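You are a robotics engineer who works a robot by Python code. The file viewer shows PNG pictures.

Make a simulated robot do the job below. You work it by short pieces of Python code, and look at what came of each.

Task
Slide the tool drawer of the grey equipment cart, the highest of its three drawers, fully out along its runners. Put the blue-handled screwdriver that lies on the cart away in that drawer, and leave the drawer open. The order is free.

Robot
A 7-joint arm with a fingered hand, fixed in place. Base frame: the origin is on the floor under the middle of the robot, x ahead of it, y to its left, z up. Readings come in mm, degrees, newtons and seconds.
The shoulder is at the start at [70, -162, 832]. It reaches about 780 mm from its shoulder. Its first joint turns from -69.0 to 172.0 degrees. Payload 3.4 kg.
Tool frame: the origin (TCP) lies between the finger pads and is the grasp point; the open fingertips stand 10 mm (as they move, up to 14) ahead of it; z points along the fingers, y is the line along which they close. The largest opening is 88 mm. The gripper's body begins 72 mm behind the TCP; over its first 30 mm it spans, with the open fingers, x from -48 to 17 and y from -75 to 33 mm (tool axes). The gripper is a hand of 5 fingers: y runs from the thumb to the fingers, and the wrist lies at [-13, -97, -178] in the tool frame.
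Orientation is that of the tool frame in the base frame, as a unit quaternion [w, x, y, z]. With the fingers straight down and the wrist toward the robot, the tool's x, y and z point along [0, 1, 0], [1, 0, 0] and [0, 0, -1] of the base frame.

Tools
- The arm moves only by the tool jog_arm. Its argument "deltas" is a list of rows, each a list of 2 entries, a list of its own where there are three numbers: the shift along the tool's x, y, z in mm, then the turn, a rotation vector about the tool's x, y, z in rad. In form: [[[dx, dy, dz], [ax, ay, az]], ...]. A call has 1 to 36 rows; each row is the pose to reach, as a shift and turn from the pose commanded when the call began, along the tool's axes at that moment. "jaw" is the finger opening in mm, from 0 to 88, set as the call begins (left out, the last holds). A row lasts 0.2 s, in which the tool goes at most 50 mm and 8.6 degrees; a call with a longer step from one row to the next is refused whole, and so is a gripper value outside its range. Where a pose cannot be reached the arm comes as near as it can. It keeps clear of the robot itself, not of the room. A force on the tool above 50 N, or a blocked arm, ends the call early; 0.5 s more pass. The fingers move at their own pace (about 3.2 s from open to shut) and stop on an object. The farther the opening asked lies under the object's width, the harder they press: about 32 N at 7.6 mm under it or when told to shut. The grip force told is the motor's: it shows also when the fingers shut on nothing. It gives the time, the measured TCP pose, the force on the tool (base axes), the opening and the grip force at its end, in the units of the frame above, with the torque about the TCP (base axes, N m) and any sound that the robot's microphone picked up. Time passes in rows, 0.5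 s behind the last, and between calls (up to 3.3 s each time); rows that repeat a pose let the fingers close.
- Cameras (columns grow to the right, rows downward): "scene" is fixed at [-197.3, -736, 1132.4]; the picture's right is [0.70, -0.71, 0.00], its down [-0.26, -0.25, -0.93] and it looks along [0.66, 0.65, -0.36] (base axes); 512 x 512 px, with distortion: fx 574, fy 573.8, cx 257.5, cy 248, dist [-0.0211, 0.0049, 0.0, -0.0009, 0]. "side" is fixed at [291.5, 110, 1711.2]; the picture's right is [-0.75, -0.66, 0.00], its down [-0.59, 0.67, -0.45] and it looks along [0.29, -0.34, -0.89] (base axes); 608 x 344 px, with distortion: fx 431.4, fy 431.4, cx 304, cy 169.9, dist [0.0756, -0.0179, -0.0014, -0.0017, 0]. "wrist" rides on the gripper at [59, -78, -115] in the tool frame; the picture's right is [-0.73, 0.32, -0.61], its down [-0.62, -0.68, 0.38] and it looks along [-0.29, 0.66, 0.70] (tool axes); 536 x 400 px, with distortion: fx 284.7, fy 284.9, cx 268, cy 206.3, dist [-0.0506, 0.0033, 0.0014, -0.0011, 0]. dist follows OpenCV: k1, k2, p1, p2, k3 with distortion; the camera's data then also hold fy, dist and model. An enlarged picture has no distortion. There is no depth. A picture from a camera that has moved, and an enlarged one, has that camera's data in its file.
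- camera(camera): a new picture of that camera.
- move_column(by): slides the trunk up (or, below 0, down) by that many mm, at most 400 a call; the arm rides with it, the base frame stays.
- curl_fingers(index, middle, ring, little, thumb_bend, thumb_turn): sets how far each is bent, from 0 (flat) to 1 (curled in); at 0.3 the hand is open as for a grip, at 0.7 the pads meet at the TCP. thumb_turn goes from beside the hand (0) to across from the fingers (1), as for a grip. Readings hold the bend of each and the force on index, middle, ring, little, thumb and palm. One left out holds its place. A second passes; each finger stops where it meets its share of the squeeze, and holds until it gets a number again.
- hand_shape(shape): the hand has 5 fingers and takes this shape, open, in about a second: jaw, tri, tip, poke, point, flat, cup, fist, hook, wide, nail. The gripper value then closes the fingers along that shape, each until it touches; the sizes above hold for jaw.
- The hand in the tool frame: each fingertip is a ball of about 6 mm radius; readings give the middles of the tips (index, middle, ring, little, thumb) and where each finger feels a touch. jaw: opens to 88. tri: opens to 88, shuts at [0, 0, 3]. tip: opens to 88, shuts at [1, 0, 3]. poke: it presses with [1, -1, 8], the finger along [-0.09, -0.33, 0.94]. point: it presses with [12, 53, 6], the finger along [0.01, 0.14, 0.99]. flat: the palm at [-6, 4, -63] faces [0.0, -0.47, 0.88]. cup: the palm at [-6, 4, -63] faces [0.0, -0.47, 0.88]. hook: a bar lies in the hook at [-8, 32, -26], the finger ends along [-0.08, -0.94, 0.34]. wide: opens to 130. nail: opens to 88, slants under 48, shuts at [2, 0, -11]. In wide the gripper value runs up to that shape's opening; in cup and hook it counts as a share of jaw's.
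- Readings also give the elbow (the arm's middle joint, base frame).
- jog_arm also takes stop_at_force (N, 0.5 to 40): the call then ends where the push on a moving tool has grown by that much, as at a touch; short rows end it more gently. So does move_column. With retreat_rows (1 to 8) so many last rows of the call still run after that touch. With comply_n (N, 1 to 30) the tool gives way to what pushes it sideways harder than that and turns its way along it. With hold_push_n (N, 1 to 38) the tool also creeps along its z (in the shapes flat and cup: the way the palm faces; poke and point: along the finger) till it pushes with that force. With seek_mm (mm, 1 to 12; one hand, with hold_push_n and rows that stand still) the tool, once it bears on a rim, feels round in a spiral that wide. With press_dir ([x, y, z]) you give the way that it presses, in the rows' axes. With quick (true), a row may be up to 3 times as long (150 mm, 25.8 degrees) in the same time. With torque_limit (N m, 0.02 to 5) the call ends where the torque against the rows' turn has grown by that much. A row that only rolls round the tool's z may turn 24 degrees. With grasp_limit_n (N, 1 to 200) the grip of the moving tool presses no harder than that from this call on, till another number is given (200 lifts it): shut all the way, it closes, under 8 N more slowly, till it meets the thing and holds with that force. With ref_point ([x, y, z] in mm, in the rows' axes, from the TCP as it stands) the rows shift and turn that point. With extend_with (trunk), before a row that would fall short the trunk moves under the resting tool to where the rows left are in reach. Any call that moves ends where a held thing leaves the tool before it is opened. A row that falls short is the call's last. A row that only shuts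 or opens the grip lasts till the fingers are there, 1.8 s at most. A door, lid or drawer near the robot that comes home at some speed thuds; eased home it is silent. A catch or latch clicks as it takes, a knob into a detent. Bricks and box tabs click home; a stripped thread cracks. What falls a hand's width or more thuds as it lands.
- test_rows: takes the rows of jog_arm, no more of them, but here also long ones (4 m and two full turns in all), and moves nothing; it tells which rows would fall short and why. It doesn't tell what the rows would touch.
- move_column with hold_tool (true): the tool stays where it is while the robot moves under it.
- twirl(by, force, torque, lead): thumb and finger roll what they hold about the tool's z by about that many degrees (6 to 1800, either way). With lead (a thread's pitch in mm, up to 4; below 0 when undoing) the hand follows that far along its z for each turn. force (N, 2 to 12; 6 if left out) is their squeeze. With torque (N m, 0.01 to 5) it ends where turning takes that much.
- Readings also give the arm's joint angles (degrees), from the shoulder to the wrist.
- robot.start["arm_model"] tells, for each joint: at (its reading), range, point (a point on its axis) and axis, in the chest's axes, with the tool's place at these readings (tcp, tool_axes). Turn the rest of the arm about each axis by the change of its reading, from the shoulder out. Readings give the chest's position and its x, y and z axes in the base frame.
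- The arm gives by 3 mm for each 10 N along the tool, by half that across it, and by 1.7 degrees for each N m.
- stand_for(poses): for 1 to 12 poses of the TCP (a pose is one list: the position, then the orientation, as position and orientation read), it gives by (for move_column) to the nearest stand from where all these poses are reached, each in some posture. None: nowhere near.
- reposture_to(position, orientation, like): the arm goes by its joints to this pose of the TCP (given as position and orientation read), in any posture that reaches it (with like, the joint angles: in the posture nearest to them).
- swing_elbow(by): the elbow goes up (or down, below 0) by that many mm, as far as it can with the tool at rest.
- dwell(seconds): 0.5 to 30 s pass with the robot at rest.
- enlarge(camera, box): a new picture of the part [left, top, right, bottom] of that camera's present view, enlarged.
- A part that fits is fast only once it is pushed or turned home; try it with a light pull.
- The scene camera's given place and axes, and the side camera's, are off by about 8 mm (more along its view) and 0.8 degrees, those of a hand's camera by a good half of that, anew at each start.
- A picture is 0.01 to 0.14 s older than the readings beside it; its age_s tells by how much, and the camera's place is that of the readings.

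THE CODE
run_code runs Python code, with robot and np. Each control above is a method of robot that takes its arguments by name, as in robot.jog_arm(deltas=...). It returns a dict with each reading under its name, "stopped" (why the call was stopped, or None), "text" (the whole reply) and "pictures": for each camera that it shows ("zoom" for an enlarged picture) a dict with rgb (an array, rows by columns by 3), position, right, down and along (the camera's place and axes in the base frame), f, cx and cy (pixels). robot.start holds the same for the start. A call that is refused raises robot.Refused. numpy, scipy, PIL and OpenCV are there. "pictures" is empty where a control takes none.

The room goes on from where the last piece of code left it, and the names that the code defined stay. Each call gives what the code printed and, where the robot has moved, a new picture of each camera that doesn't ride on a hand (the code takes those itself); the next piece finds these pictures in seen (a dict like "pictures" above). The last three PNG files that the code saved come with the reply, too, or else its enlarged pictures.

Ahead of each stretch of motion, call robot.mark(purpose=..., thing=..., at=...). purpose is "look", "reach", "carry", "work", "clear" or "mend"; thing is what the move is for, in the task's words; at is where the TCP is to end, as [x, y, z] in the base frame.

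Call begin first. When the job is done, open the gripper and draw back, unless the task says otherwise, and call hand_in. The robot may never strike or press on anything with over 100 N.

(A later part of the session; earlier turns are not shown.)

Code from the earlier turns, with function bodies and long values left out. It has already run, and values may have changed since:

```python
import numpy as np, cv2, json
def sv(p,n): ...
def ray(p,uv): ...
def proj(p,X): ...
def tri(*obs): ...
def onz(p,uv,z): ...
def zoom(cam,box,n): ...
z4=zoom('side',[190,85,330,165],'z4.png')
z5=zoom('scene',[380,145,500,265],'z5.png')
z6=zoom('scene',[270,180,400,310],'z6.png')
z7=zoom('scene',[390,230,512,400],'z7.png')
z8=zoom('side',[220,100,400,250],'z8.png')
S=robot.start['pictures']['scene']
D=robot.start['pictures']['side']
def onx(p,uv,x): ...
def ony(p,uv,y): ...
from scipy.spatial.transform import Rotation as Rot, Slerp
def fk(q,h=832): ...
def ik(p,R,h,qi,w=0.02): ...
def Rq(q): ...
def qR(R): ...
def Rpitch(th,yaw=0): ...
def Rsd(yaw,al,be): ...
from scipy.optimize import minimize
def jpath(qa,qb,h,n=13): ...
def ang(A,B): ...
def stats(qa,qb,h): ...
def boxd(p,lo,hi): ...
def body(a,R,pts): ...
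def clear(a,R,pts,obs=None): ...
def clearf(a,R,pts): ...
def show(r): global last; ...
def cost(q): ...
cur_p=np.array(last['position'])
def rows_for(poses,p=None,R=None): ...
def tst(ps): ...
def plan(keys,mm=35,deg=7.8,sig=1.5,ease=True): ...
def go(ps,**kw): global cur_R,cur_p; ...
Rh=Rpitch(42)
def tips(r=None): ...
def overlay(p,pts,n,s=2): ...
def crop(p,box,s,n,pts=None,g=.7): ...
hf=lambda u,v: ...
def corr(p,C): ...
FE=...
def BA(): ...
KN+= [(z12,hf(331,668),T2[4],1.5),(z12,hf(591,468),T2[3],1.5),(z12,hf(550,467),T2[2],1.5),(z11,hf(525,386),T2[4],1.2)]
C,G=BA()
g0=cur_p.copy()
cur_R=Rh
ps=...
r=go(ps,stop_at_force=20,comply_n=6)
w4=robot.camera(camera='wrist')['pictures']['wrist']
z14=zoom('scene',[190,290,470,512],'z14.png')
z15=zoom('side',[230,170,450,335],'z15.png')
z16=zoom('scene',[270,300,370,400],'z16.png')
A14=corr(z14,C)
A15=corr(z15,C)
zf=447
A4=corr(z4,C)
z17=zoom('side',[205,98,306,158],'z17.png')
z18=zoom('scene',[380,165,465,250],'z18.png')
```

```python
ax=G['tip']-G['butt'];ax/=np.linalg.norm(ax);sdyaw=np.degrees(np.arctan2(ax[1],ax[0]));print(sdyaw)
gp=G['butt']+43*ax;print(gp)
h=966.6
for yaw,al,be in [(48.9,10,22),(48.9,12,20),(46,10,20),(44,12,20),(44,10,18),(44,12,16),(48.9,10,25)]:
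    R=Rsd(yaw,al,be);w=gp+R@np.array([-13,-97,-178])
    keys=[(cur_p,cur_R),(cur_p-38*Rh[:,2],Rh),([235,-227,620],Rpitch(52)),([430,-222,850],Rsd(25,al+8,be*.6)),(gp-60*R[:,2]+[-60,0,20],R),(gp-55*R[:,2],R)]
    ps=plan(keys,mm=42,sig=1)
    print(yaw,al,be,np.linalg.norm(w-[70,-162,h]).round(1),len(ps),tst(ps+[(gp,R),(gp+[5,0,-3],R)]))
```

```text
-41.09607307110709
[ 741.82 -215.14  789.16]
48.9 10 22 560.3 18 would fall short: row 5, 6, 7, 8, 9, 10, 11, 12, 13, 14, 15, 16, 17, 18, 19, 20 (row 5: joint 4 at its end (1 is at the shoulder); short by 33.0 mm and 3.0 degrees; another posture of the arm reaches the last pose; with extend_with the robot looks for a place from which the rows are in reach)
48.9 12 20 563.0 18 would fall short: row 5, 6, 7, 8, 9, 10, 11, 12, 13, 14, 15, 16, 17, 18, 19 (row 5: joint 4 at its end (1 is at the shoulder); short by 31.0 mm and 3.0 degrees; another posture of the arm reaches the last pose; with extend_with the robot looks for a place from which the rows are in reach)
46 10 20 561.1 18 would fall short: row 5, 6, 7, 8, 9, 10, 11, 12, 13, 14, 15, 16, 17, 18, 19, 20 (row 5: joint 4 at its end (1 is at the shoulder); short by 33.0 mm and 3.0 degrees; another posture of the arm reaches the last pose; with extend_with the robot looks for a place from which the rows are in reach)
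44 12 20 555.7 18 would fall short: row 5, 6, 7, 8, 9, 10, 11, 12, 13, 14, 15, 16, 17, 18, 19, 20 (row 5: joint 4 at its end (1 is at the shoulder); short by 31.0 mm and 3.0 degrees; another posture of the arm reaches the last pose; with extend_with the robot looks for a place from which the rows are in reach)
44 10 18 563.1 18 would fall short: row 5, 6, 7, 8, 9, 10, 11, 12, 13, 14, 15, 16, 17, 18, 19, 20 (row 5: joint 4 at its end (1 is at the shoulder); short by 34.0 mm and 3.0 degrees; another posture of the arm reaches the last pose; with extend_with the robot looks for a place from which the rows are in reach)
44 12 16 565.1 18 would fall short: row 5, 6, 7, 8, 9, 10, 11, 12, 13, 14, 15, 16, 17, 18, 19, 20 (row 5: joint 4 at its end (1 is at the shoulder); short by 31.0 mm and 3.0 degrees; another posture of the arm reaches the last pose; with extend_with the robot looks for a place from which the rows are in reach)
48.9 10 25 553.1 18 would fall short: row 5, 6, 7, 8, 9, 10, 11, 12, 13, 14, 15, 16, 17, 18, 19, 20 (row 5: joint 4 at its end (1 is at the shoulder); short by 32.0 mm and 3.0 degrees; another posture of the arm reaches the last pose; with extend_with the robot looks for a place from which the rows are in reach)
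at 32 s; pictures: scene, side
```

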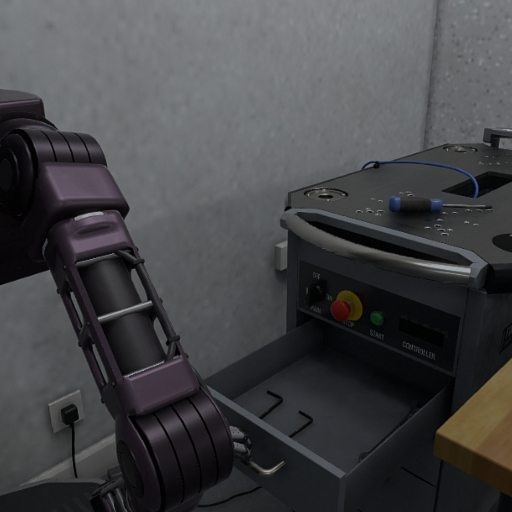

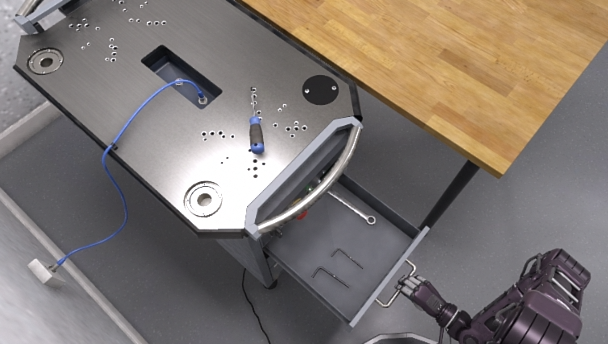

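```python
OBS={'cart':([600,-460,0],[1300,-20,778]),'rim':([575,-430,740],[630,-40,785]),'push':([524,-420,743],[590,-45,775]),'estop':([566,-207,596],[600,-163,640]),'sw':([570,-125,615],[600,-85,665]),
'table':([235,-1400,700],[1300,-540,748]),'wall':([-1000,415,0],[2000,900,3000]),
'dfront':([289,-403,437],[306,-58,558]),'dL':([300,-72,440],[680,-62,532]),'dR':([300,-394,440],[680,-383,532])}
def sim(ps,q=None,pr=True):
    q=np.array(last['joint angles']) if q is None else q
    for a,R in ps:
        q,e=ik(a,R,h,q,w=.05);f=fk(q,h);c=clear(*f);k=min(c,key=c.get)
        if pr: print(np.round(a),q.round(),round(e,1),'wd',round(np.linalg.norm(f[2][5]-f[2][1])),'elb',f[2][3].round(),k,round(c[k]))
    return q
for yaw,al,be in [(48.9,10,22),(48.9,12,20),(46,10,20),(44,10,18),(44,12,16),(48.9,10,25),(44,12,20)]:
    R=Rsd(yaw,al,be);w=gp+R@np.array([-13,-97,-178])
    keys=[(cur_p,cur_R),(cur_p-34*Rh[:,2],Rh),([238,-227,605],Rh),([420,-235,680],Rpitch(44,8)),([470,-240,830],Rpitch(50,22)),([590,-215,868],Rsd(38,al+10,be*.7)),(gp-55*R[:,2],R)]
    ps=plan(keys,mm=42,sig=.7)
    print(yaw,al,be,np.linalg.norm(w-[70,-162,h]).round(1),len(ps),tst(ps+[(gp,R),(gp+[5,0,-3],R)]))
q=sim(ps+[(gp,R)])
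```

```text
48.9 10 22 560.3 18 every row is in reach
48.9 12 20 563.0 18 every row is in reach
46 10 20 561.1 18 every row is in reach
44 10 18 563.1 18 every row is in reach
44 12 16 565.1 18 every row is in reach
48.9 10 25 553.1 18 every row is in reach
44 12 20 555.7 18 every row is in reach
[ 245. -227.  536.] [-16.  58. -73. 106.  86.  81. -48.] 0.0 wd 392 elb [  26. -407.  783.] dfront 4
[ 239. -227.  575.] [-21.  63. -69. 116.  86.  81. -51.] 0.0 wd 354 elb [  20. -424.  809.] dfront 43
[ 259. -228.  609.] [-20.  68. -68. 124.  90.  79. -55.] 0.0 wd 321 elb [  32. -438.  831.] dfront 53
[ 295. -230.  628.] [-16.  71. -65. 128.  96.  74. -57.] 0.0 wd 304 elb [  48. -446.  845.] dfront 32
[ 333. -231.  644.] [-11.  74. -62. 130. 102.  68. -58.] 0.0 wd 297 elb [  63. -451.  856.] dfront 37
[ 370. -233.  660.] [ -5.  75. -59. 130. 110.  61. -59.] 0.0 wd 295 elb [  76. -454.  864.] dfront 60
[ 405. -234.  680.] [  1.  77. -56. 130. 117.  53. -61.] 0.0 wd 296 elb [  88. -457.  874.] push 73
[ 429. -236.  712.] [  6.  81. -52. 132. 126.  46. -63.] 0.0 wd 289 elb [  95. -463.  898.] push 44
[ 443. -237.  750.] [ 11.  86. -49. 134. 136.  38. -65.] 0.0 wd 280 elb [  97. -468.  928.] push 29
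[ 457. -238.  788.] [ 16.  90. -44. 134. 149.  29. -71.] 0.1 wd 279 elb [  95. -470.  953.] push 42
[ 478. -237.  823.] [-24. 102.   0. 131. 150.  25. -61.] 0.2 wd 292 elb [ 123. -463. 1016.] push 66
[ 512. -231.  843.] [-31. 114.  10. 124. 154.  20. -56.] 0.0 wd 320 elb [ 162. -441. 1065.] push 50
[ 550. -223.  855.] [-36. 125.  16. 115. 157.  13. -53.] 0.0 wd 357 elb [ 201. -409. 1100.] push 45
[ 589. -217.  862.] [-41. 134.  20. 104. 158.   5. -52.] 0.0 wd 398 elb [ 235. -377. 1116.] rim 50
[ 630. -213.  859.] [-48. 139.  26.  92. 158.  -2. -52.] 0.0 wd 439 elb [ 268. -353. 1109.] rim 45
[ 669. -211.  851.] [-56. 144.  31.  78. 158. -10. -54.] 0.0 wd 480 elb [ 300. -330. 1090.] rim 40
[ 703. -210.  844.] [-66. 147.  42.  64. 147. -19. -49.] 0.1 wd 515 elb [ 324. -314. 1058.] cart 42
[ 721. -209.  840.] [-66. 147.  42.  64. 144. -17. -48.] 16.8 wd 514 elb [ 325. -314. 1057.] cart 42
[ 742. -215.  789.] [-66. 147.  34.  69. 164.  -7. -65.] 49.6 wd 503 elb [ 324. -316. 1054.] cart 6
at 32 s; pictures: scene, side
```

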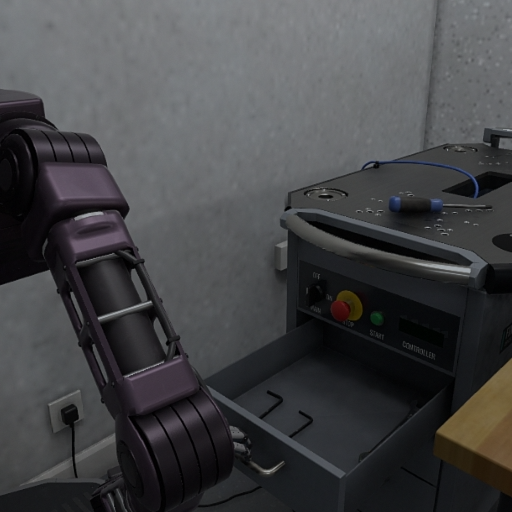

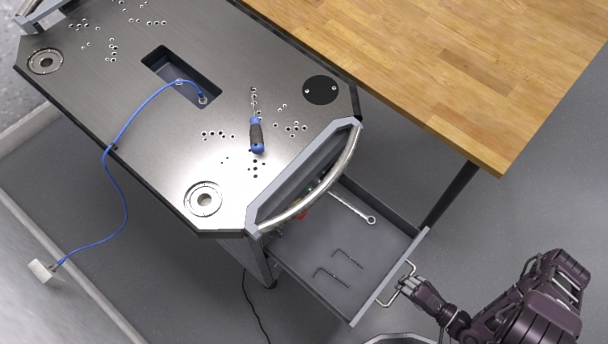

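```python
Rg=Rsd(46,10,19);print(np.linalg.norm(gp+Rg@np.array([-13,-97,-178])-[70,-162,h]))
def mk(p0):
    p1=p0-28*Rh[:,2]
    keys=[(p1,Rh),([236,-224,606],Rh),([415,-205,678],Rpitch(43,2)),([462,-195,830],Rpitch(48,10)),([590,-203,870],Rsd(30,22,12)),(gp-55*Rg[:,2],Rg)]
    return [(p0-11*Rh[:,2],Rh),(p1,Rh)]+plan(keys,mm=42,sig=.7)
ps=mk(cur_p);t=tst(ps+[(gp,Rg),(gp+[5,0,-3],Rg)]);print(t);q=sim(ps+[(gp,Rg)])
assert t.startswith('every') and q[0]>0
robot.mark(purpose='clear',thing='tool drawer handle',at=cur_p.tolist())
r=go([(cur_p,cur_R)],jaw=26)
ps=mk(cur_p)
robot.mark(purpose='reach',thing='blue-handled screwdriver',at=gp.tolist())
r=go(ps,jaw=48)
T3=tips()
w5=robot.camera(camera='wrist')['pictures']['wrist'];w5['cam']=2
GS=np.array([G[k] for k in G if k in('tip','neck','butt','hang') or k.startswith('hole')])
overlay(corr(w5,C),np.r_[GS,T3],'o1.png')
z19=zoom('side',[195,98,316,168],'z19.png');z19['cam']=1;overlay(corr(z19,C),np.r_[GS,T3],'z19.png')
z20=zoom('scene',[360,140,460,240],'z20.png');z20['cam']=0;overlay(corr(z20,C),np.r_[GS,T3],'z20.png')
```

```text
563.525084053439
would fall short: row 12, 13, 14, 15, 16, 17, 18, 19, 20, 21 (row 12: joint 4, 5 at its end (1 is at the shoulder); short by 11.0 mm and 1.0 degrees; another posture of the arm reaches the last pose; with extend_with the robot looks for a place from which the rows are in reach)
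[ 250. -226.  523.] [-14.  56. -75. 102.  87.  81. -45.] 0.0 wd 405 elb [  31. -402.  775.] dfront -8
[ 237. -226.  534.] [-18.  57. -71. 105.  85.  81. -46.] 0.0 wd 395 elb [  19. -406.  783.] dfront 9
[ 237. -226.  558.] [-20.  60. -70. 111.  85.  81. -49.] 0.0 wd 371 elb [  18. -416.  797.] dfront 27
[ 246. -223.  596.] [-21.  65. -69. 121.  88.  81. -55.] 0.0 wd 333 elb [  25. -430.  819.] dfront 62
[ 276. -220.  621.] [-18.  68. -67. 127.  93.  78. -59.] 0.0 wd 307 elb [  38. -438.  829.] dfront 42
[ 312. -216.  637.] [-13.  69. -64. 130. 100.  73. -63.] 0.0 wd 294 elb [  52. -440.  831.] dfront 31
[ 349. -212.  651.] [ -7.  69. -61. 132. 108.  69. -66.] 0.0 wd 287 elb [  66. -440.  831.] dfront 45
[ 384. -208.  668.] [ -1.  68. -59. 133. 117.  64. -71.] 0.0 wd 284 elb [  82. -439.  829.] dfront 73
[ 414. -205.  693.] [  5.  69. -56. 135. 127.  61. -76.] 0.0 wd 275 elb [  97. -441.  836.] push 64
[ 430. -202.  729.] [ 11.  72. -54. 139. 138.  59. -82.] 0.0 wd 257 elb [ 109. -448.  855.] push 46
[ 443. -199.  767.] [ 18.  75. -52. 143. 151.  57. -87.] 0.0 wd 241 elb [ 118. -454.  877.] push 40
[ 457. -197.  804.] [ 40.  79. -64. 144. 164.  55. -90.] 0.5 wd 235 elb [ 133. -460.  910.] push 56
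[ 483. -197.  833.] [ 124.   72. -147.  140.  164.   52.  -72.] 9.0 wd 254 elb [ 174. -451. 1008.] push 68
[ 519. -199.  848.] [ 126.   68. -147.  130.  164.   39.  -70.] 26.6 wd 298 elb [ 189. -441. 1026.] push 36
[ 555. -201.  858.] [ 128.   61. -147.  117.  164.   23.  -66.] 36.8 wd 350 elb [ 211. -425. 1048.] push 30
[ 594. -203.  864.] [ 129.   52. -147.  101.  164.    6.  -61.] 35.7 wd 407 elb [ 242. -397. 1073.] rim 35
[ 634. -205.  860.] [ 125.   45. -140.   92.   82.  -14.   21.] 0.9 wd 439 elb [ 270. -368. 1082.] rim 47
[ 672. -207.  852.] [ 112.   43. -122.   77.  104.  -24.  -13.] 0.2 wd 484 elb [ 299. -356. 1041.] rim 42
[ 705. -208.  844.] [ 103.   38. -112.   60.  114.  -32.  -34.] 0.1 wd 523 elb [ 327. -328. 1015.] cart 44
[ 723. -209.  840.] [  99.   33. -107.   48.  119.  -38.  -44.] 0.1 wd 544 elb [ 343. -305. 1002.] cart 42
[ 742. -215.  789.] [  90.   26. -100.   32.  124.  -39.  -58.] 0.1 wd 563 elb [ 360. -272.  962.] cart -10
Traceback (most recent call last):
  File "code27", line 8, in <module>
    assert t.startswith('every') and q[0]>0
           ^^^^^^^^^^^^^^^^^^^^^^^^^^^^^^^^
AssertionError
at 32 s; pictures: scene, side
```

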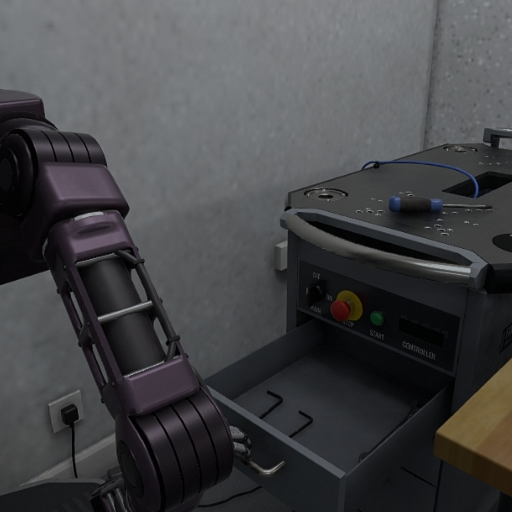

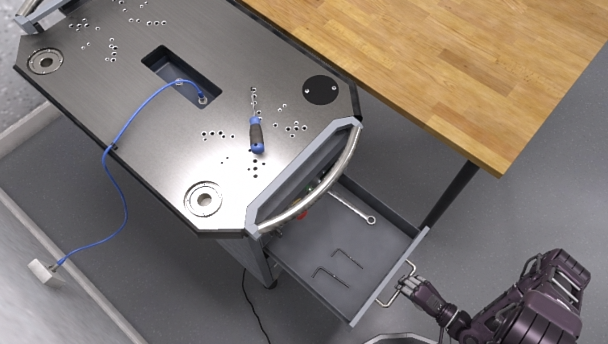

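```python
Rg=Rsd(46,10,20);pg=gp-55*Rg[:,2]
Rp=Rot.from_euler('z',24,degrees=True).as_matrix()@Rg;pp=np.array([475,-262,467.])
qn=np.array(last['joint angles'])
qA=sim([(cur_p-28*Rh[:,2],Rh),(np.array([238,-228,600.]),Rh)],pr=False)
qB,e=ik(pg,Rg,h,[80,33,-80,48,100,-40,-44]);print(qA,qB,e)
def bez(x,n=21):
    s=np.linspace(0,1,n)[:,None];return (1-s)**3*qA+3*s*(1-s)**2*x[:7]+3*s*s*(1-s)*x[7:]+s**3*qB
def cost(x):
    Q=bez(x);J=[fk(q,h) for q in Q];p=np.array([j[0] for j in J])
    L=np.linalg.norm(np.diff(p,axis=0),axis=1).sum();A=sum(ang(J[i][1],J[i+1][1]) for i in range(len(J)-1))
    cl=np.array([clearf(*j) for j in J])
    return L+2*A+.15*(np.diff(Q,axis=0)**2).sum()+.5*(np.maximum(0,42-cl)**2).sum()+(np.maximum(0,Q[:,1]-76)**2).sum()+(np.maximum(0,Q[:,3]-135)**2).sum()+(np.maximum(0,Q[:,5]-81)**2).sum()
o=minimize(cost,np.r_[10,75,-70,140,100,40,-55,50,70,-70,140,100,0,-50],method='SLSQP',options=dict(maxiter=60))
Q=bez(o.x);JB=[fk(q,h) for q in Q]
for q,j in zip(Q,JB): print(q.round(),j[0].round(),j[1][:,2],round(clearf(*j)))
def mk(p0):
    p1=p0-28*Rh[:,2]
    return [(p0-11*Rh[:,2],Rh),(p1,Rh)]+plan([(p1,Rh)]+[(j[0],j[1]) for j in JB[:-1]]+[(pg,Rg)],mm=42,sig=.6)
ps=mk(cur_p)
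back=[(gp,Rg),(gp+[-10,0,50],Rg),([500,-225,845],Rg),([370,-240,800],Rg),([360,-245,720],Rg),([410,-255,570],Rp),(pp,Rp)]
print(tst(ps+back));q=sim(ps+plan([ps[-1]]+back,mm=45,sig=0))
```

```text
[-24.61  65.72 -66.29 121.54  86.17  81.   -53.84] [ 89.76  33.86 -82.51  50.34  94.98 -45.69 -38.51] 0.0036523088131616387
[-25.  66. -66. 122.  86.  81. -54.] [ 238. -228.  600.] [ 0.74  0.   -0.67] 67
[-20.  68. -65. 125.  88.  76. -54.] [ 277. -219.  625.] [ 0.78  0.06 -0.63] 40
[-14.  70. -63. 128.  89.  72. -53.] [ 311. -209.  652.] [ 0.8   0.12 -0.58] 42
[ -9.  72. -62. 130.  91.  66. -53.] [ 342. -198.  681.] [ 0.82  0.18 -0.54] 69
[ -3.  74. -60. 132.  93.  61. -52.] [ 369. -188.  709.] [ 0.83  0.24 -0.5 ] 103
[  3.  75. -59. 133.  94.  55. -50.] [ 392. -177.  737.] [ 0.83  0.3  -0.47] 90
[  9.  76. -58. 133.  96.  49. -49.] [ 413. -169.  763.] [ 0.82  0.35 -0.44] 77
[ 15.  77. -57. 132.  98.  43. -47.] [ 431. -162.  787.] [ 0.81  0.39 -0.43] 75
[ 21.  77. -57. 131.  99.  37. -45.] [ 449. -157.  809.] [ 0.8   0.43 -0.43] 80
[ 28.  77. -56. 129. 100.  30. -43.] [ 467. -155.  827.] [ 0.78  0.45 -0.43] 62
[ 34.  76. -56. 127. 101.  24. -41.] [ 485. -155.  844.] [ 0.77  0.46 -0.45] 47
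[ 40.  75. -57. 123. 102.  17. -40.] [ 506. -158.  858.] [ 0.75  0.45 -0.47] 40
[ 46.  73. -57. 119. 103.  10. -38.] [ 528. -163.  869.] [ 0.74  0.44 -0.51] 41
[ 52.  71. -59. 114. 103.   3. -37.] [ 551. -170.  878.] [ 0.72  0.42 -0.55] 50
[ 58.  68. -60. 108. 103.  -4. -36.] [ 577. -177.  883.] [ 0.7   0.4  -0.59] 50
[ 64.  64. -62. 100. 103. -11. -35.] [ 604. -183.  885.] [ 0.67  0.36 -0.65] 51
[ 70.  60. -65.  92. 102. -18. -35.] [ 631. -189.  882.] [ 0.63  0.31 -0.71] 51
[ 75.  54. -69.  83. 101. -25. -35.] [ 658. -193.  874.] [ 0.58  0.25 -0.78] 48
[ 80.  48. -73.  73. 100. -32. -35.] [ 683. -197.  863.] [ 0.52  0.16 -0.84] 47
[ 85.  42. -77.  62.  98. -39. -37.] [ 705. -201.  850.] [ 0.44  0.04 -0.9 ] 43
[ 90.  34. -83.  50.  95. -46. -39.] [ 722. -209.  840.] [ 0.36 -0.12 -0.93] 41
would fall short: row 25, 26 (row 25: joint 4 at its end (1 is at the shoulder); short by 19.0 mm and 0.0 degrees; another posture of the arm reaches the last pose; with extend_with the robot looks for a place from which the rows are in reach)
[ 250. -226.  523.] [-14.  56. -75. 102.  87.  81. -45.] 0.0 wd 405 elb [  31. -402.  775.] dfront -8
[ 237. -226.  534.] [-18.  57. -71. 105.  85.  81. -46.] 0.0 wd 395 elb [  19. -406.  783.] dfront 9
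[ 238. -227.  559.] [-20.  60. -70. 111.  86.  81. -49.] 0.0 wd 370 elb [  19. -417.  798.] dfront 28
[ 248. -225.  599.] [-20.  66. -69. 121.  87.  81. -53.] 0.0 wd 334 elb [  27. -432.  822.] dfront 62
[ 278. -218.  627.] [-17.  69. -67. 125.  88.  77. -54.] 0.0 wd 316 elb [  40. -439.  832.] dfront 39
[ 310. -209.  652.] [-13.  70. -65. 128.  89.  72. -54.] 0.0 wd 305 elb [  53. -444.  840.] dfront 42
[ 340. -198.  680.] [ -8.  72. -63. 130.  91.  67. -53.] 0.0 wd 296 elb [  66. -448.  847.] dfront 68
[ 368. -188.  709.] [ -3.  74. -60. 132.  93.  61. -52.] 0.0 wd 289 elb [  78. -451.  856.] dfront 102
[ 394. -177.  740.] [  2.  75. -57. 133.  95.  54. -50.] 0.0 wd 284 elb [  89. -453.  864.] push 88
[ 419. -167.  772.] [  8.  76. -54. 133.  97.  46. -48.] 0.0 wd 284 elb [ 100. -455.  872.] push 75
[ 446. -159.  804.] [ 15.  76. -51. 132.  99.  36. -46.] 0.0 wd 289 elb [ 112. -456.  879.] push 78
[ 475. -156.  833.] [ 23.  75. -48. 128. 102.  25. -44.] 0.0 wd 303 elb [ 126. -455.  883.] push 55
[ 509. -160.  857.] [ 32.  73. -46. 123. 105.  13. -44.] 0.0 wd 326 elb [ 146. -450.  883.] push 38
[ 546. -168.  874.] [ 48.  71. -55. 115. 111.   3. -46.] 0.2 wd 357 elb [ 173. -445.  896.] push 46
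[ 586. -179.  882.] [ 63.  67. -65. 105. 105.  -5. -37.] 0.2 wd 393 elb [ 204. -436.  912.] rim 48
[ 626. -187.  881.] [ 71.  61. -68.  94. 103. -16. -34.] 0.0 wd 432 elb [ 238. -418.  920.] rim 50
[ 660. -193.  872.] [ 77.  54. -70.  83. 101. -25. -34.] 0.0 wd 467 elb [ 270. -395.  929.] rim 46
[ 686. -197.  861.] [ 81.  48. -73.  72.  99. -33. -35.] 0.0 wd 494 elb [ 297. -371.  940.] rim 47
[ 705. -202.  851.] [ 85.  42. -76.  63.  96. -39. -36.] 0.0 wd 517 elb [ 319. -346.  952.] cart 44
[ 716. -206.  843.] [ 88.  37. -79.  55.  94. -44. -37.] 0.0 wd 532 elb [ 334. -323.  961.] cart 42
[ 722. -209.  840.] [ 89.  34. -80.  50.  93. -47. -38.] 0.0 wd 540 elb [ 342. -310.  966.] cart 41
[ 732. -212.  816.] [ 86.  31. -79.  44.  95. -45. -44.] 0.0 wd 550 elb [ 349. -297.  954.] cart 17
[ 738. -215.  806.] [ 85.  29. -77.  38.  97. -45. -49.] 0.0 wd 557 elb [ 354. -284.  949.] cart 7
[ 721. -216.  839.] [ 89.  34. -80.  50.  93. -47. -40.] 0.1 wd 541 elb [ 340. -313.  965.] cart 41
[ 677. -217.  841.] [ 89.  45. -82.  71.  86. -46. -25.] 0.1 wd 498 elb [ 308. -360.  965.] rim 36
[ 632. -219.  842.] [ 89.  53. -82.  86.  81. -46. -15.] 0.0 wd 456 elb [ 277. -392.  965.] rim 36
[ 588. -221.  843.] [ 88.  61. -82.  99.  76. -47.  -8.] 0.0 wd 414 elb [ 246. -417.  966.] rim 41
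[ 544. -223.  844.] [ 88.  68. -82. 111.  73. -49.  -2.] 0.0 wd 372 elb [ 214. -436.  967.] push 50
[ 500. -225.  845.] [ 88.  74. -82. 121.  71. -50.   3.] 0.0 wd 332 elb [ 180. -451.  968.] push 63
[ 459. -230.  831.] [ 87.  82. -83. 130.  68. -48.   6.] 0.0 wd 295 elb [ 143. -463.  966.] push 58
[ 417. -235.  816.] [ 85.  89. -84. 138.  64. -45.   9.] 0.0 wd 259 elb [ 103. -470.  967.] push 71
[ 376. -239.  802.] [ 83.  97. -87. 144.  63. -41.   7.] 5.3 wd 235 elb [  60. -471.  969.] push 92
[ 365. -242.  762.] [ 80.  98. -96. 144.  50. -34.  12.] 5.8 wd 235 elb [  53. -471.  967.] push 90
[ 361. -245.  718.] [  78.   97. -106.  143.   28.  -30.   25.] 0.1 wd 240 elb [  60. -471.  961.] push 98
[ 375. -248.  676.] [  74.   91. -110.  133.   25.  -19.   22.] 0.0 wd 283 elb [  86. -471.  952.] push 95
[ 389. -251.  634.] [  73.   85. -114.  122.   25.   -8.   16.] 0.1 wd 328 elb [ 117. -467.  940.] dfront 77
[ 402. -253.  593.] [  73.   77. -120.  110.   22.    3.   16.] 0.1 wd 375 elb [ 153. -458.  927.] dfront 68
[ 421. -256.  553.] [  67.   70. -118.   98.   23.   11.   14.] 0.0 wd 419 elb [ 184. -443.  904.] dfront 28
[ 444. -259.  515.] [  61.   62. -115.   85.   25.   16.   12.] 0.0 wd 459 elb [ 208. -423.  875.] dfront -5
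[ 464. -261.  484.] [  57.   55. -115.   73.   26.   22.   13.] 0.0 wd 493 elb [ 229. -401.  850.] dfront -2
[ 475. -262.  467.] [  55.   51. -115.   65.   27.   25.   14.] 0.0 wd 511 elb [ 239. -386.  835.] dfront 8
at 32 s; pictures: scene, side
```

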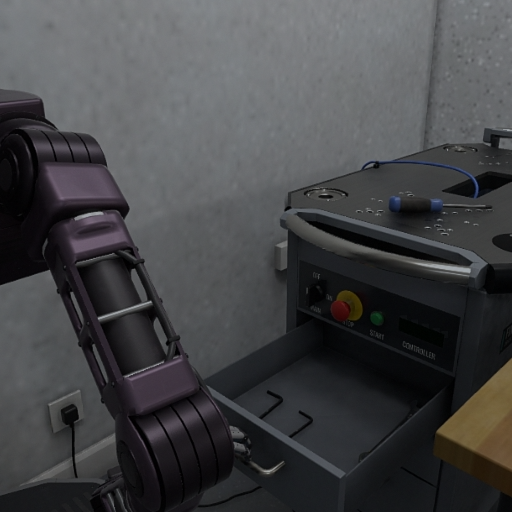

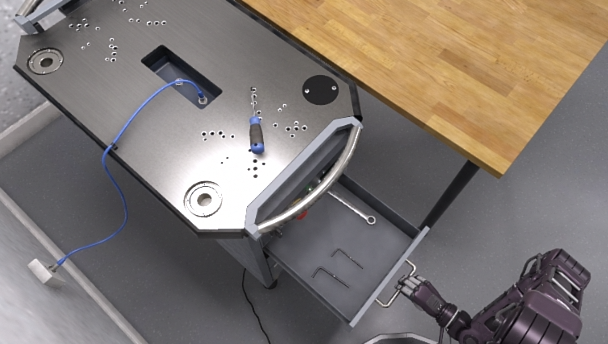

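```python
robot.mark(purpose='clear',thing='tool drawer handle',at=cur_p.tolist())
r=go([(cur_p,cur_R)],jaw=26)
ps=mk(cur_p);t=tst(ps+[(gp,Rg)]);print(t);assert t.startswith('every') and r['opening']>22
robot.mark(purpose='reach',thing='blue-handled screwdriver',at=gp.tolist())
r=go(ps,jaw=50)
T3=tips()
w5=robot.camera(camera='wrist')['pictures']['wrist'];w5['cam']=2
GS=np.array([G[k] for k in G if k in('tip','neck','butt','hang') or k.startswith('hole')])
overlay(corr(w5,C),np.r_[GS,T3],'o1.png')
z19=zoom('side',[195,98,316,168],'z19.png');z19['cam']=1;overlay(corr(z19,C),np.r_[GS,T3],'z19.png')
z20=zoom('scene',[360,140,460,240],'z20.png');z20['cam']=0;overlay(corr(z20,C),np.r_[GS,T3],'z20.png')
```

```text
stopped None
time 34.5
position [259.3, -228.5, 514.1]
orientation [0.3, 0.639, 0.652, 0.278]
contact_force [0.7, -0.9, -0.3]
torque [-0.02, 0.01, 0.01]
opening 24.7
gripper_force 0.0
finger forces [0.0, 0.0, 0.0, 0.0, 0.1, 0.0]
joint angles [-12.0, 54.6, -74.7, 99.8, 87.4, 79.8, -46.5]
elbow [35.5, -397.9, 769.3]
chest position [-0.1, -1.0, 967.1]
mean force [0.69, 0.26, -0.7]
joints allow a turn about the tool's z of [140.0, -100.0]
err [ 1.4 -2.  -1.2] 0.54
every row is in reach
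stopped None
time 39.2
position [719.6, -213.7, 843.3]
orientation [0.187, 0.385, 0.903, 0.019]
contact_force [-1.1, -0.3, -0.1]
torque [0.0, 0.0, 0.01]
opening 50.8
gripper_force 0.0
finger forces [0.0, 0.0, 0.0, 0.0, 0.0, 0.0]
joint angles [97.4, 34.8, -100.4, 51.4, 110.4, -39.4, -40.2]
elbow [336.9, -317.2, 995.6]
chest position [0.9, -2.3, 967.4]
joints allow a turn about the tool's z of [10.0, -20.0]
err [-2.46 -5.18  3.25] 0.9
at 39 s; pictures: scene, side, o1.png, z19.png, z20.png
```

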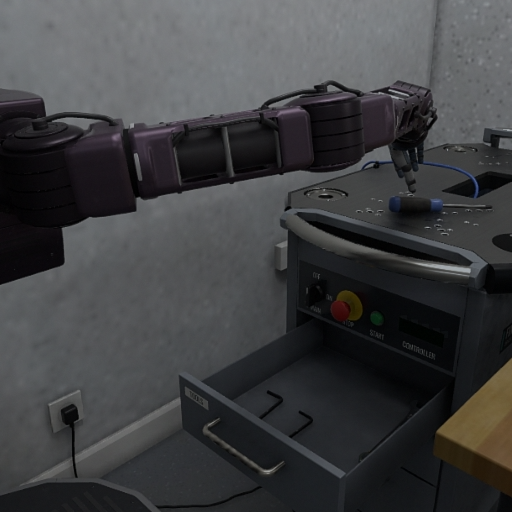

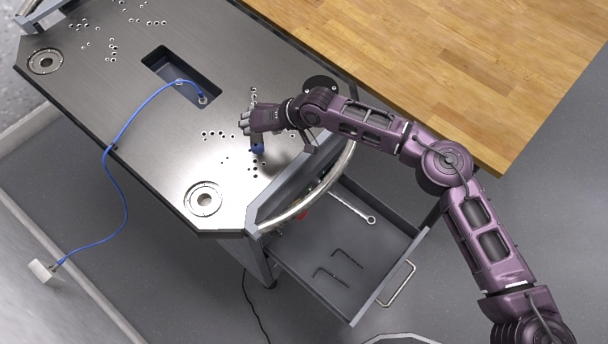

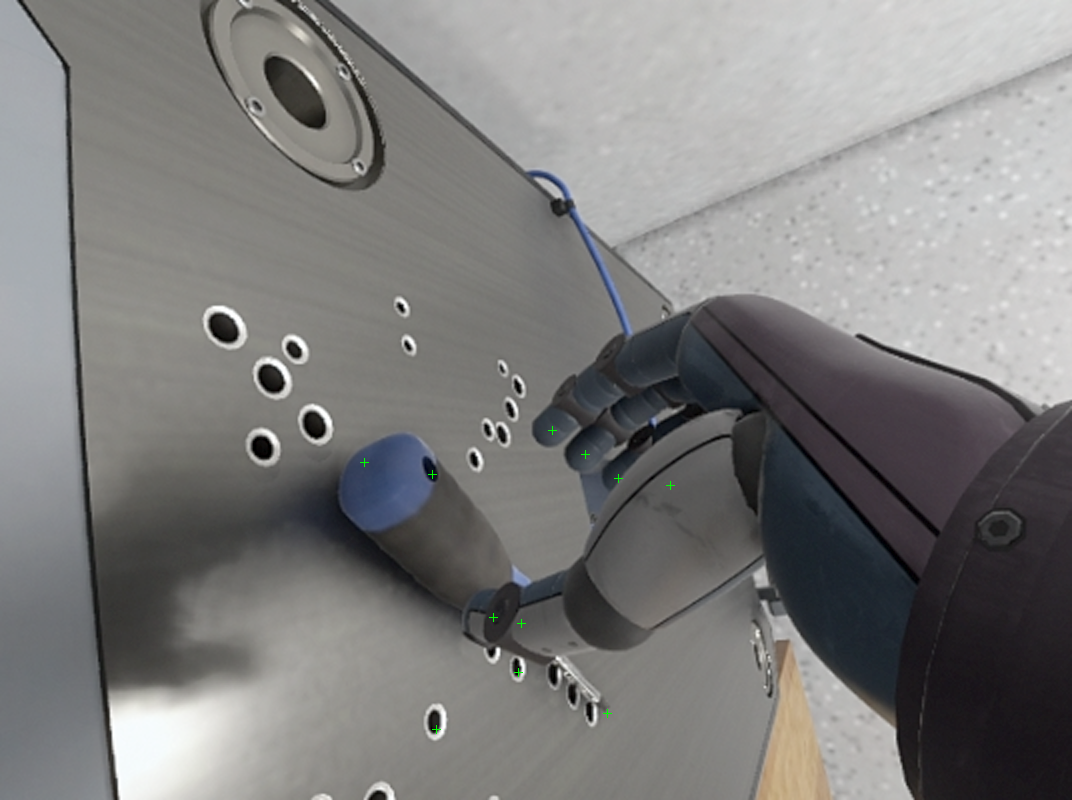

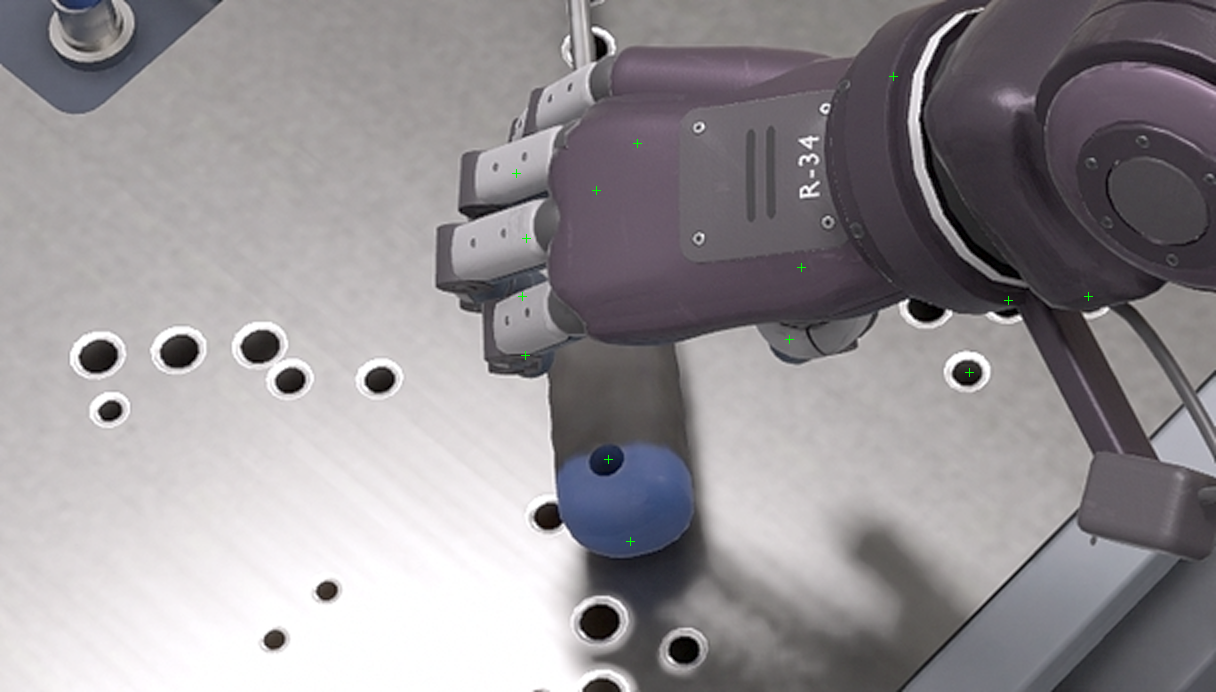

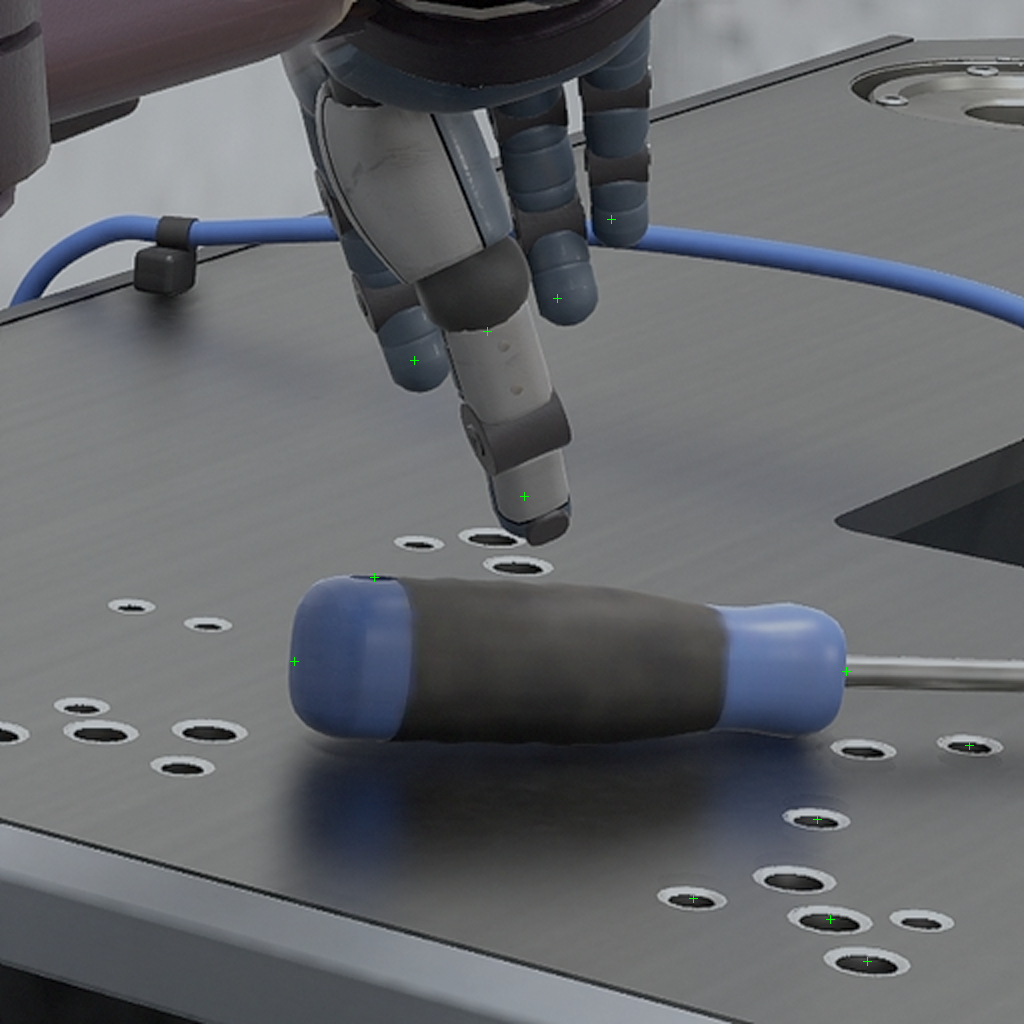

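```python
for k,uv in dict(hole3=(435,721),hole5=(517,667),hang=(431,468),tip=(606,709)).items(): FE[k].append((w5,hf(*uv)))
FE['hole6']=[(w5,hf(315,424)),(z19,hf(599,621)),(z20,hf(210,731))]
FE['hole7']=[(w5,hf(263,447)),(z19,hf(684,649)),(z20,hf(182,767))]
FE['hole8']=[(w5,hf(409,345)),(z19,hf(327,590)),(z20,hf(208,624))]
FE['hole9']=[(w5,hf(475,459)),(z19,hf(379,379)),(z20,hf(518,567))]
KN+=[(z20,hf(419,362),T3[0],1),(z20,hf(567,295),T3[2],1),(z20,hf(621,220),T3[3],1),(z20,hf(531,498),T3[4],1.5)]
C,G=BA()
ax=G['tip']-G['butt'];ax/=np.linalg.norm(ax);gp=G['butt']+44*ax;print(gp,ax,G['hole6'])
A4=corr(z4,C);c=(onz(A4,(258,225),gp[2])+onz(A4,(315,220),gp[2]))/2;print(c,np.cross(ax,c-gp))
Rg=Rsd(46,9,20);gt=c+ax*((gp-c)@ax);gt[2]=G['hole6'][2]+16.5
print(gt,np.linalg.norm(gt+Rg@np.array([-13,-97,-178])-[70,-162,h]))
ps=plan([(cur_p,cur_R),(gt-28*Rg[:,2],Rg),(gt,Rg)],mm=10,sig=.6);t=tst(ps);print(t);assert t.startswith('every') and np.linalg.norm(gt-[742.5,-215.7,791.5])<7
robot.mark(purpose='reach',thing='blue-handled screwdriver',at=gt.tolist())
r=go(ps,jaw=46,stop_at_force=4)
w6=robot.camera(camera='wrist')['pictures']['wrist'];w6['cam']=2;overlay(corr(w6,C),tips(),'o1.png')
z21=zoom('scene',[370,150,460,240],'z20.png');z21['cam']=0;overlay(corr(z21,C),tips(),'z20.png')
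z22=zoom('side',[215,110,305,161],'z19.png');z22['cam']=1;overlay(corr(z22,C),tips(),'z19.png');print(tips())
```

```text
cost 69.13871304010448 406 plane 600.2272714642357 -0.28230206817723014 774.8609369114762
[[ -2.24  11.18   1.16  -0.77  -0.14   0.24]
 [ -2.01   1.1    6.78  -0.43  -0.43  -0.05]
 [ -2.52  -0.79 -11.5   -0.25   0.06  -0.27]]
[ 742.57 -214.64  788.79] [ 0.75 -0.65 -0.06] [ 707.05 -170.28  774.75]
[ 745.15 -216.39  788.79] [-0.1  -0.14  0.36]
[ 742.82 -214.38  791.25] 563.2168956952094
every row is in reach
stopped None
time 42.0
position [743.0, -212.4, 790.6]
orientation [0.19, 0.379, 0.906, 0.01]
contact_force [-0.8, 0.1, 2.1]
torque [-0.06, 0.06, 0.0]
opening 45.2
gripper_force 0.1
finger forces [0.1, 0.0, 0.1, 0.0, 1.9, 0.1]
joint angles [88.5, 26.0, -93.3, 33.1, 114.2, -40.3, -55.0]
elbow [360.4, -273.6, 956.6]
chest position [0.6, -2.1, 967.5]
touch [None, None, None, None, [3.3, -32.7, 10.1]]
joints allow a turn about the tool's z of [0.0, 0.0]
err [ 0.18  1.98 -0.65] 0.42
[[ 760.8  -189.05  789.44]
 [ 770.07 -198.43  795.95]
 [ 777.31 -207.57  803.81]
 [ 782.96 -213.16  816.95]
 [ 723.54 -233.52  784.04]]
at 42 s; pictures: scene, side, o1.png, z20.png, z19.png
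```

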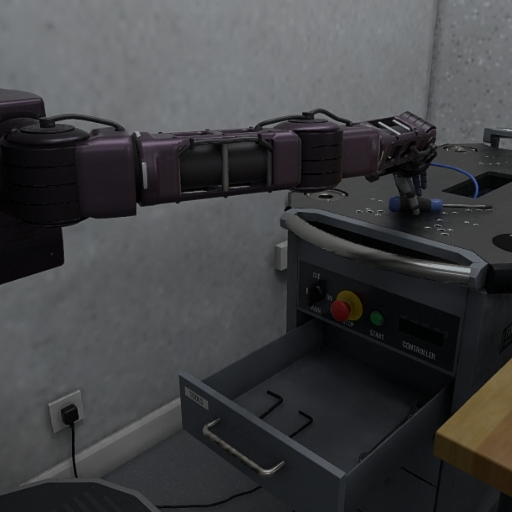

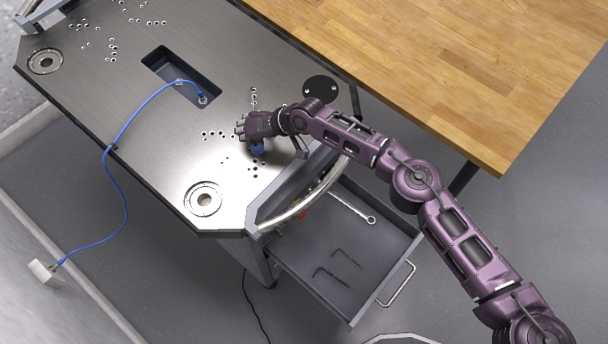

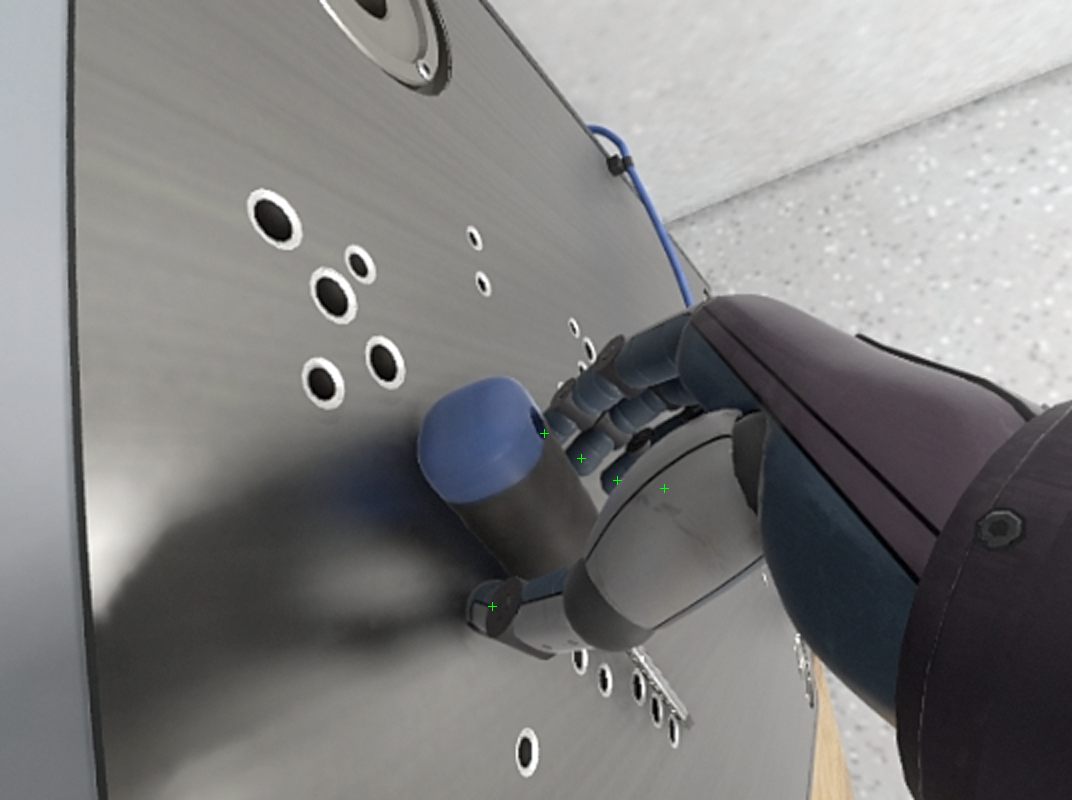

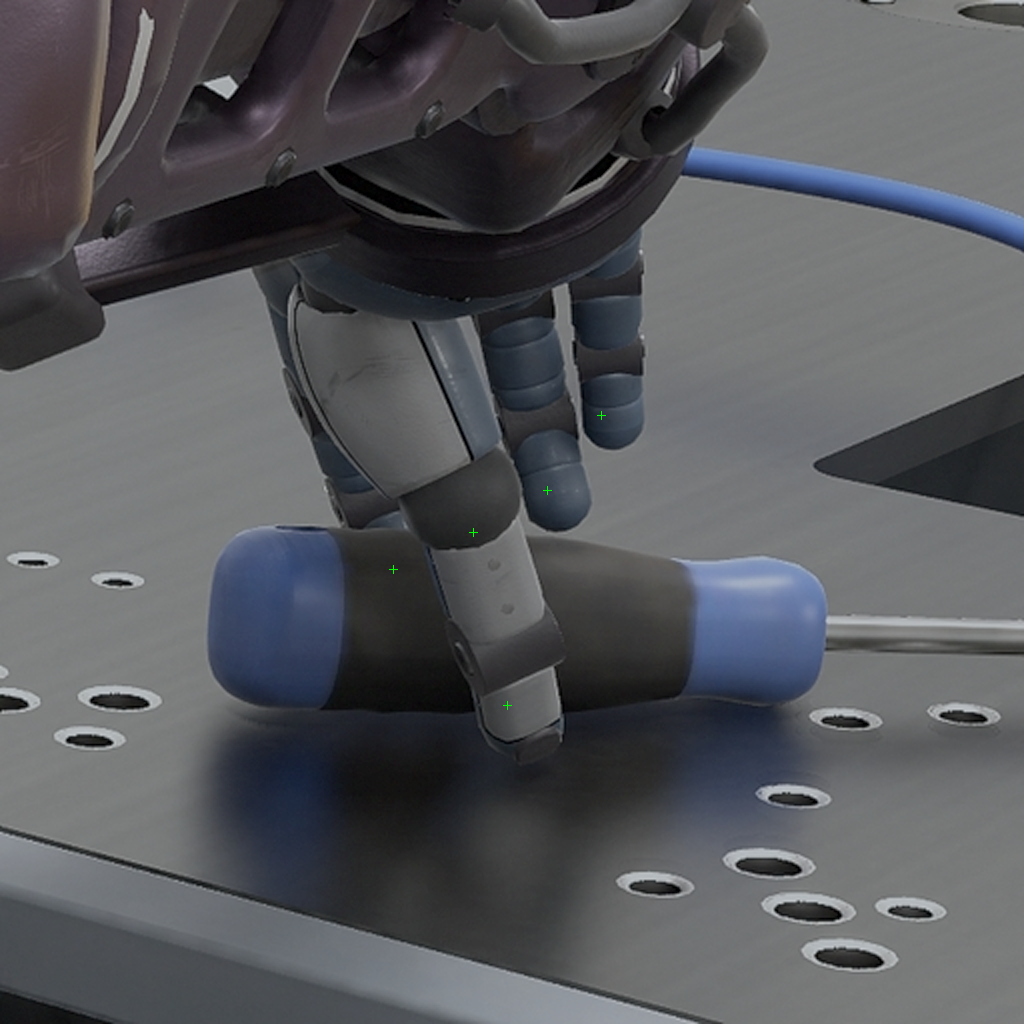

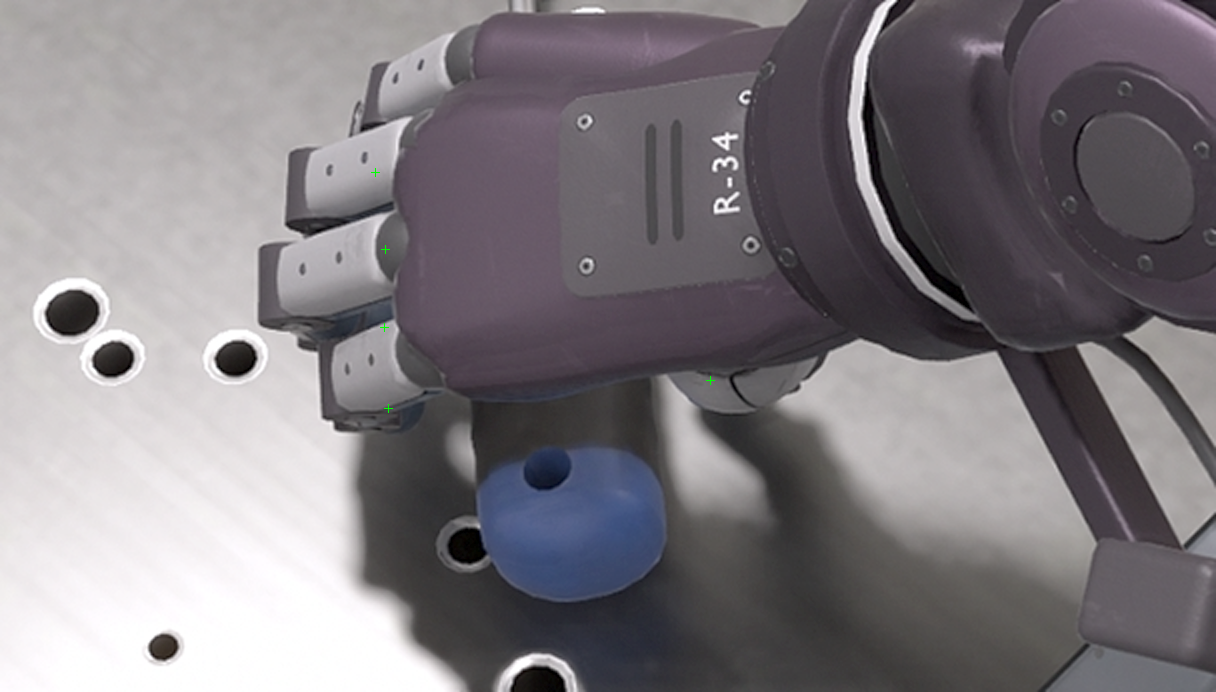

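```python
r=go([(cur_p,cur_R)]*2,jaw=18,grasp_limit_n=20);print(r['fingertips'])
w7=robot.camera(camera='wrist')['pictures']['wrist'];w7['cam']=2;overlay(corr(w7,C),tips(),'o1.png')
z23=zoom('scene',[375,140,505,270],'z20.png');z23['cam']=0;overlay(corr(z23,C),[G['tip'],G['butt']],'z20.png')
z24=zoom('side',[190,85,330,165],'z19.png');z24['cam']=1;overlay(corr(z24,C),[G['tip'],G['butt']],'z19.png')
```

```text
stopped None
time 43.6
position [744.7, -214.7, 789.8]
orientation [0.19, 0.379, 0.906, 0.01]
contact_force [1.0, 1.1, -0.1]
torque [-0.01, -0.05, 0.01]
opening 26.1
gripper_force 20.3
finger forces [9.3, 5.4, 3.5, 0.0, 17.1, 0.1]
joint angles [88.4, 26.0, -93.2, 33.0, 114.3, -40.3, -55.2]
elbow [358.1, -273.1, 956.6]
chest position [1.0, -2.1, 967.4]
mean force [0.25, 0.29, 0.47]
touch [[5.4, 15.7, 1.4], [-10.7, 16.8, 2.3], [-21.7, 14.3, 1.6], None, [-0.6, -16.3, 0.4]]
joints allow a turn about the tool's z of [0.0, 0.0]
err [ 1.7 -2.3 -0.8] 0.0
[[5.6, 18.8, 3.1], [-10.3, 20.7, 3.5], [-22.5, 18.2, 0.0], [-35.1, 16.5, -10.0], [1.0, -19.3, 2.0]]
at 44 s; pictures: scene, side, o1.png, z20.png, z19.png
```

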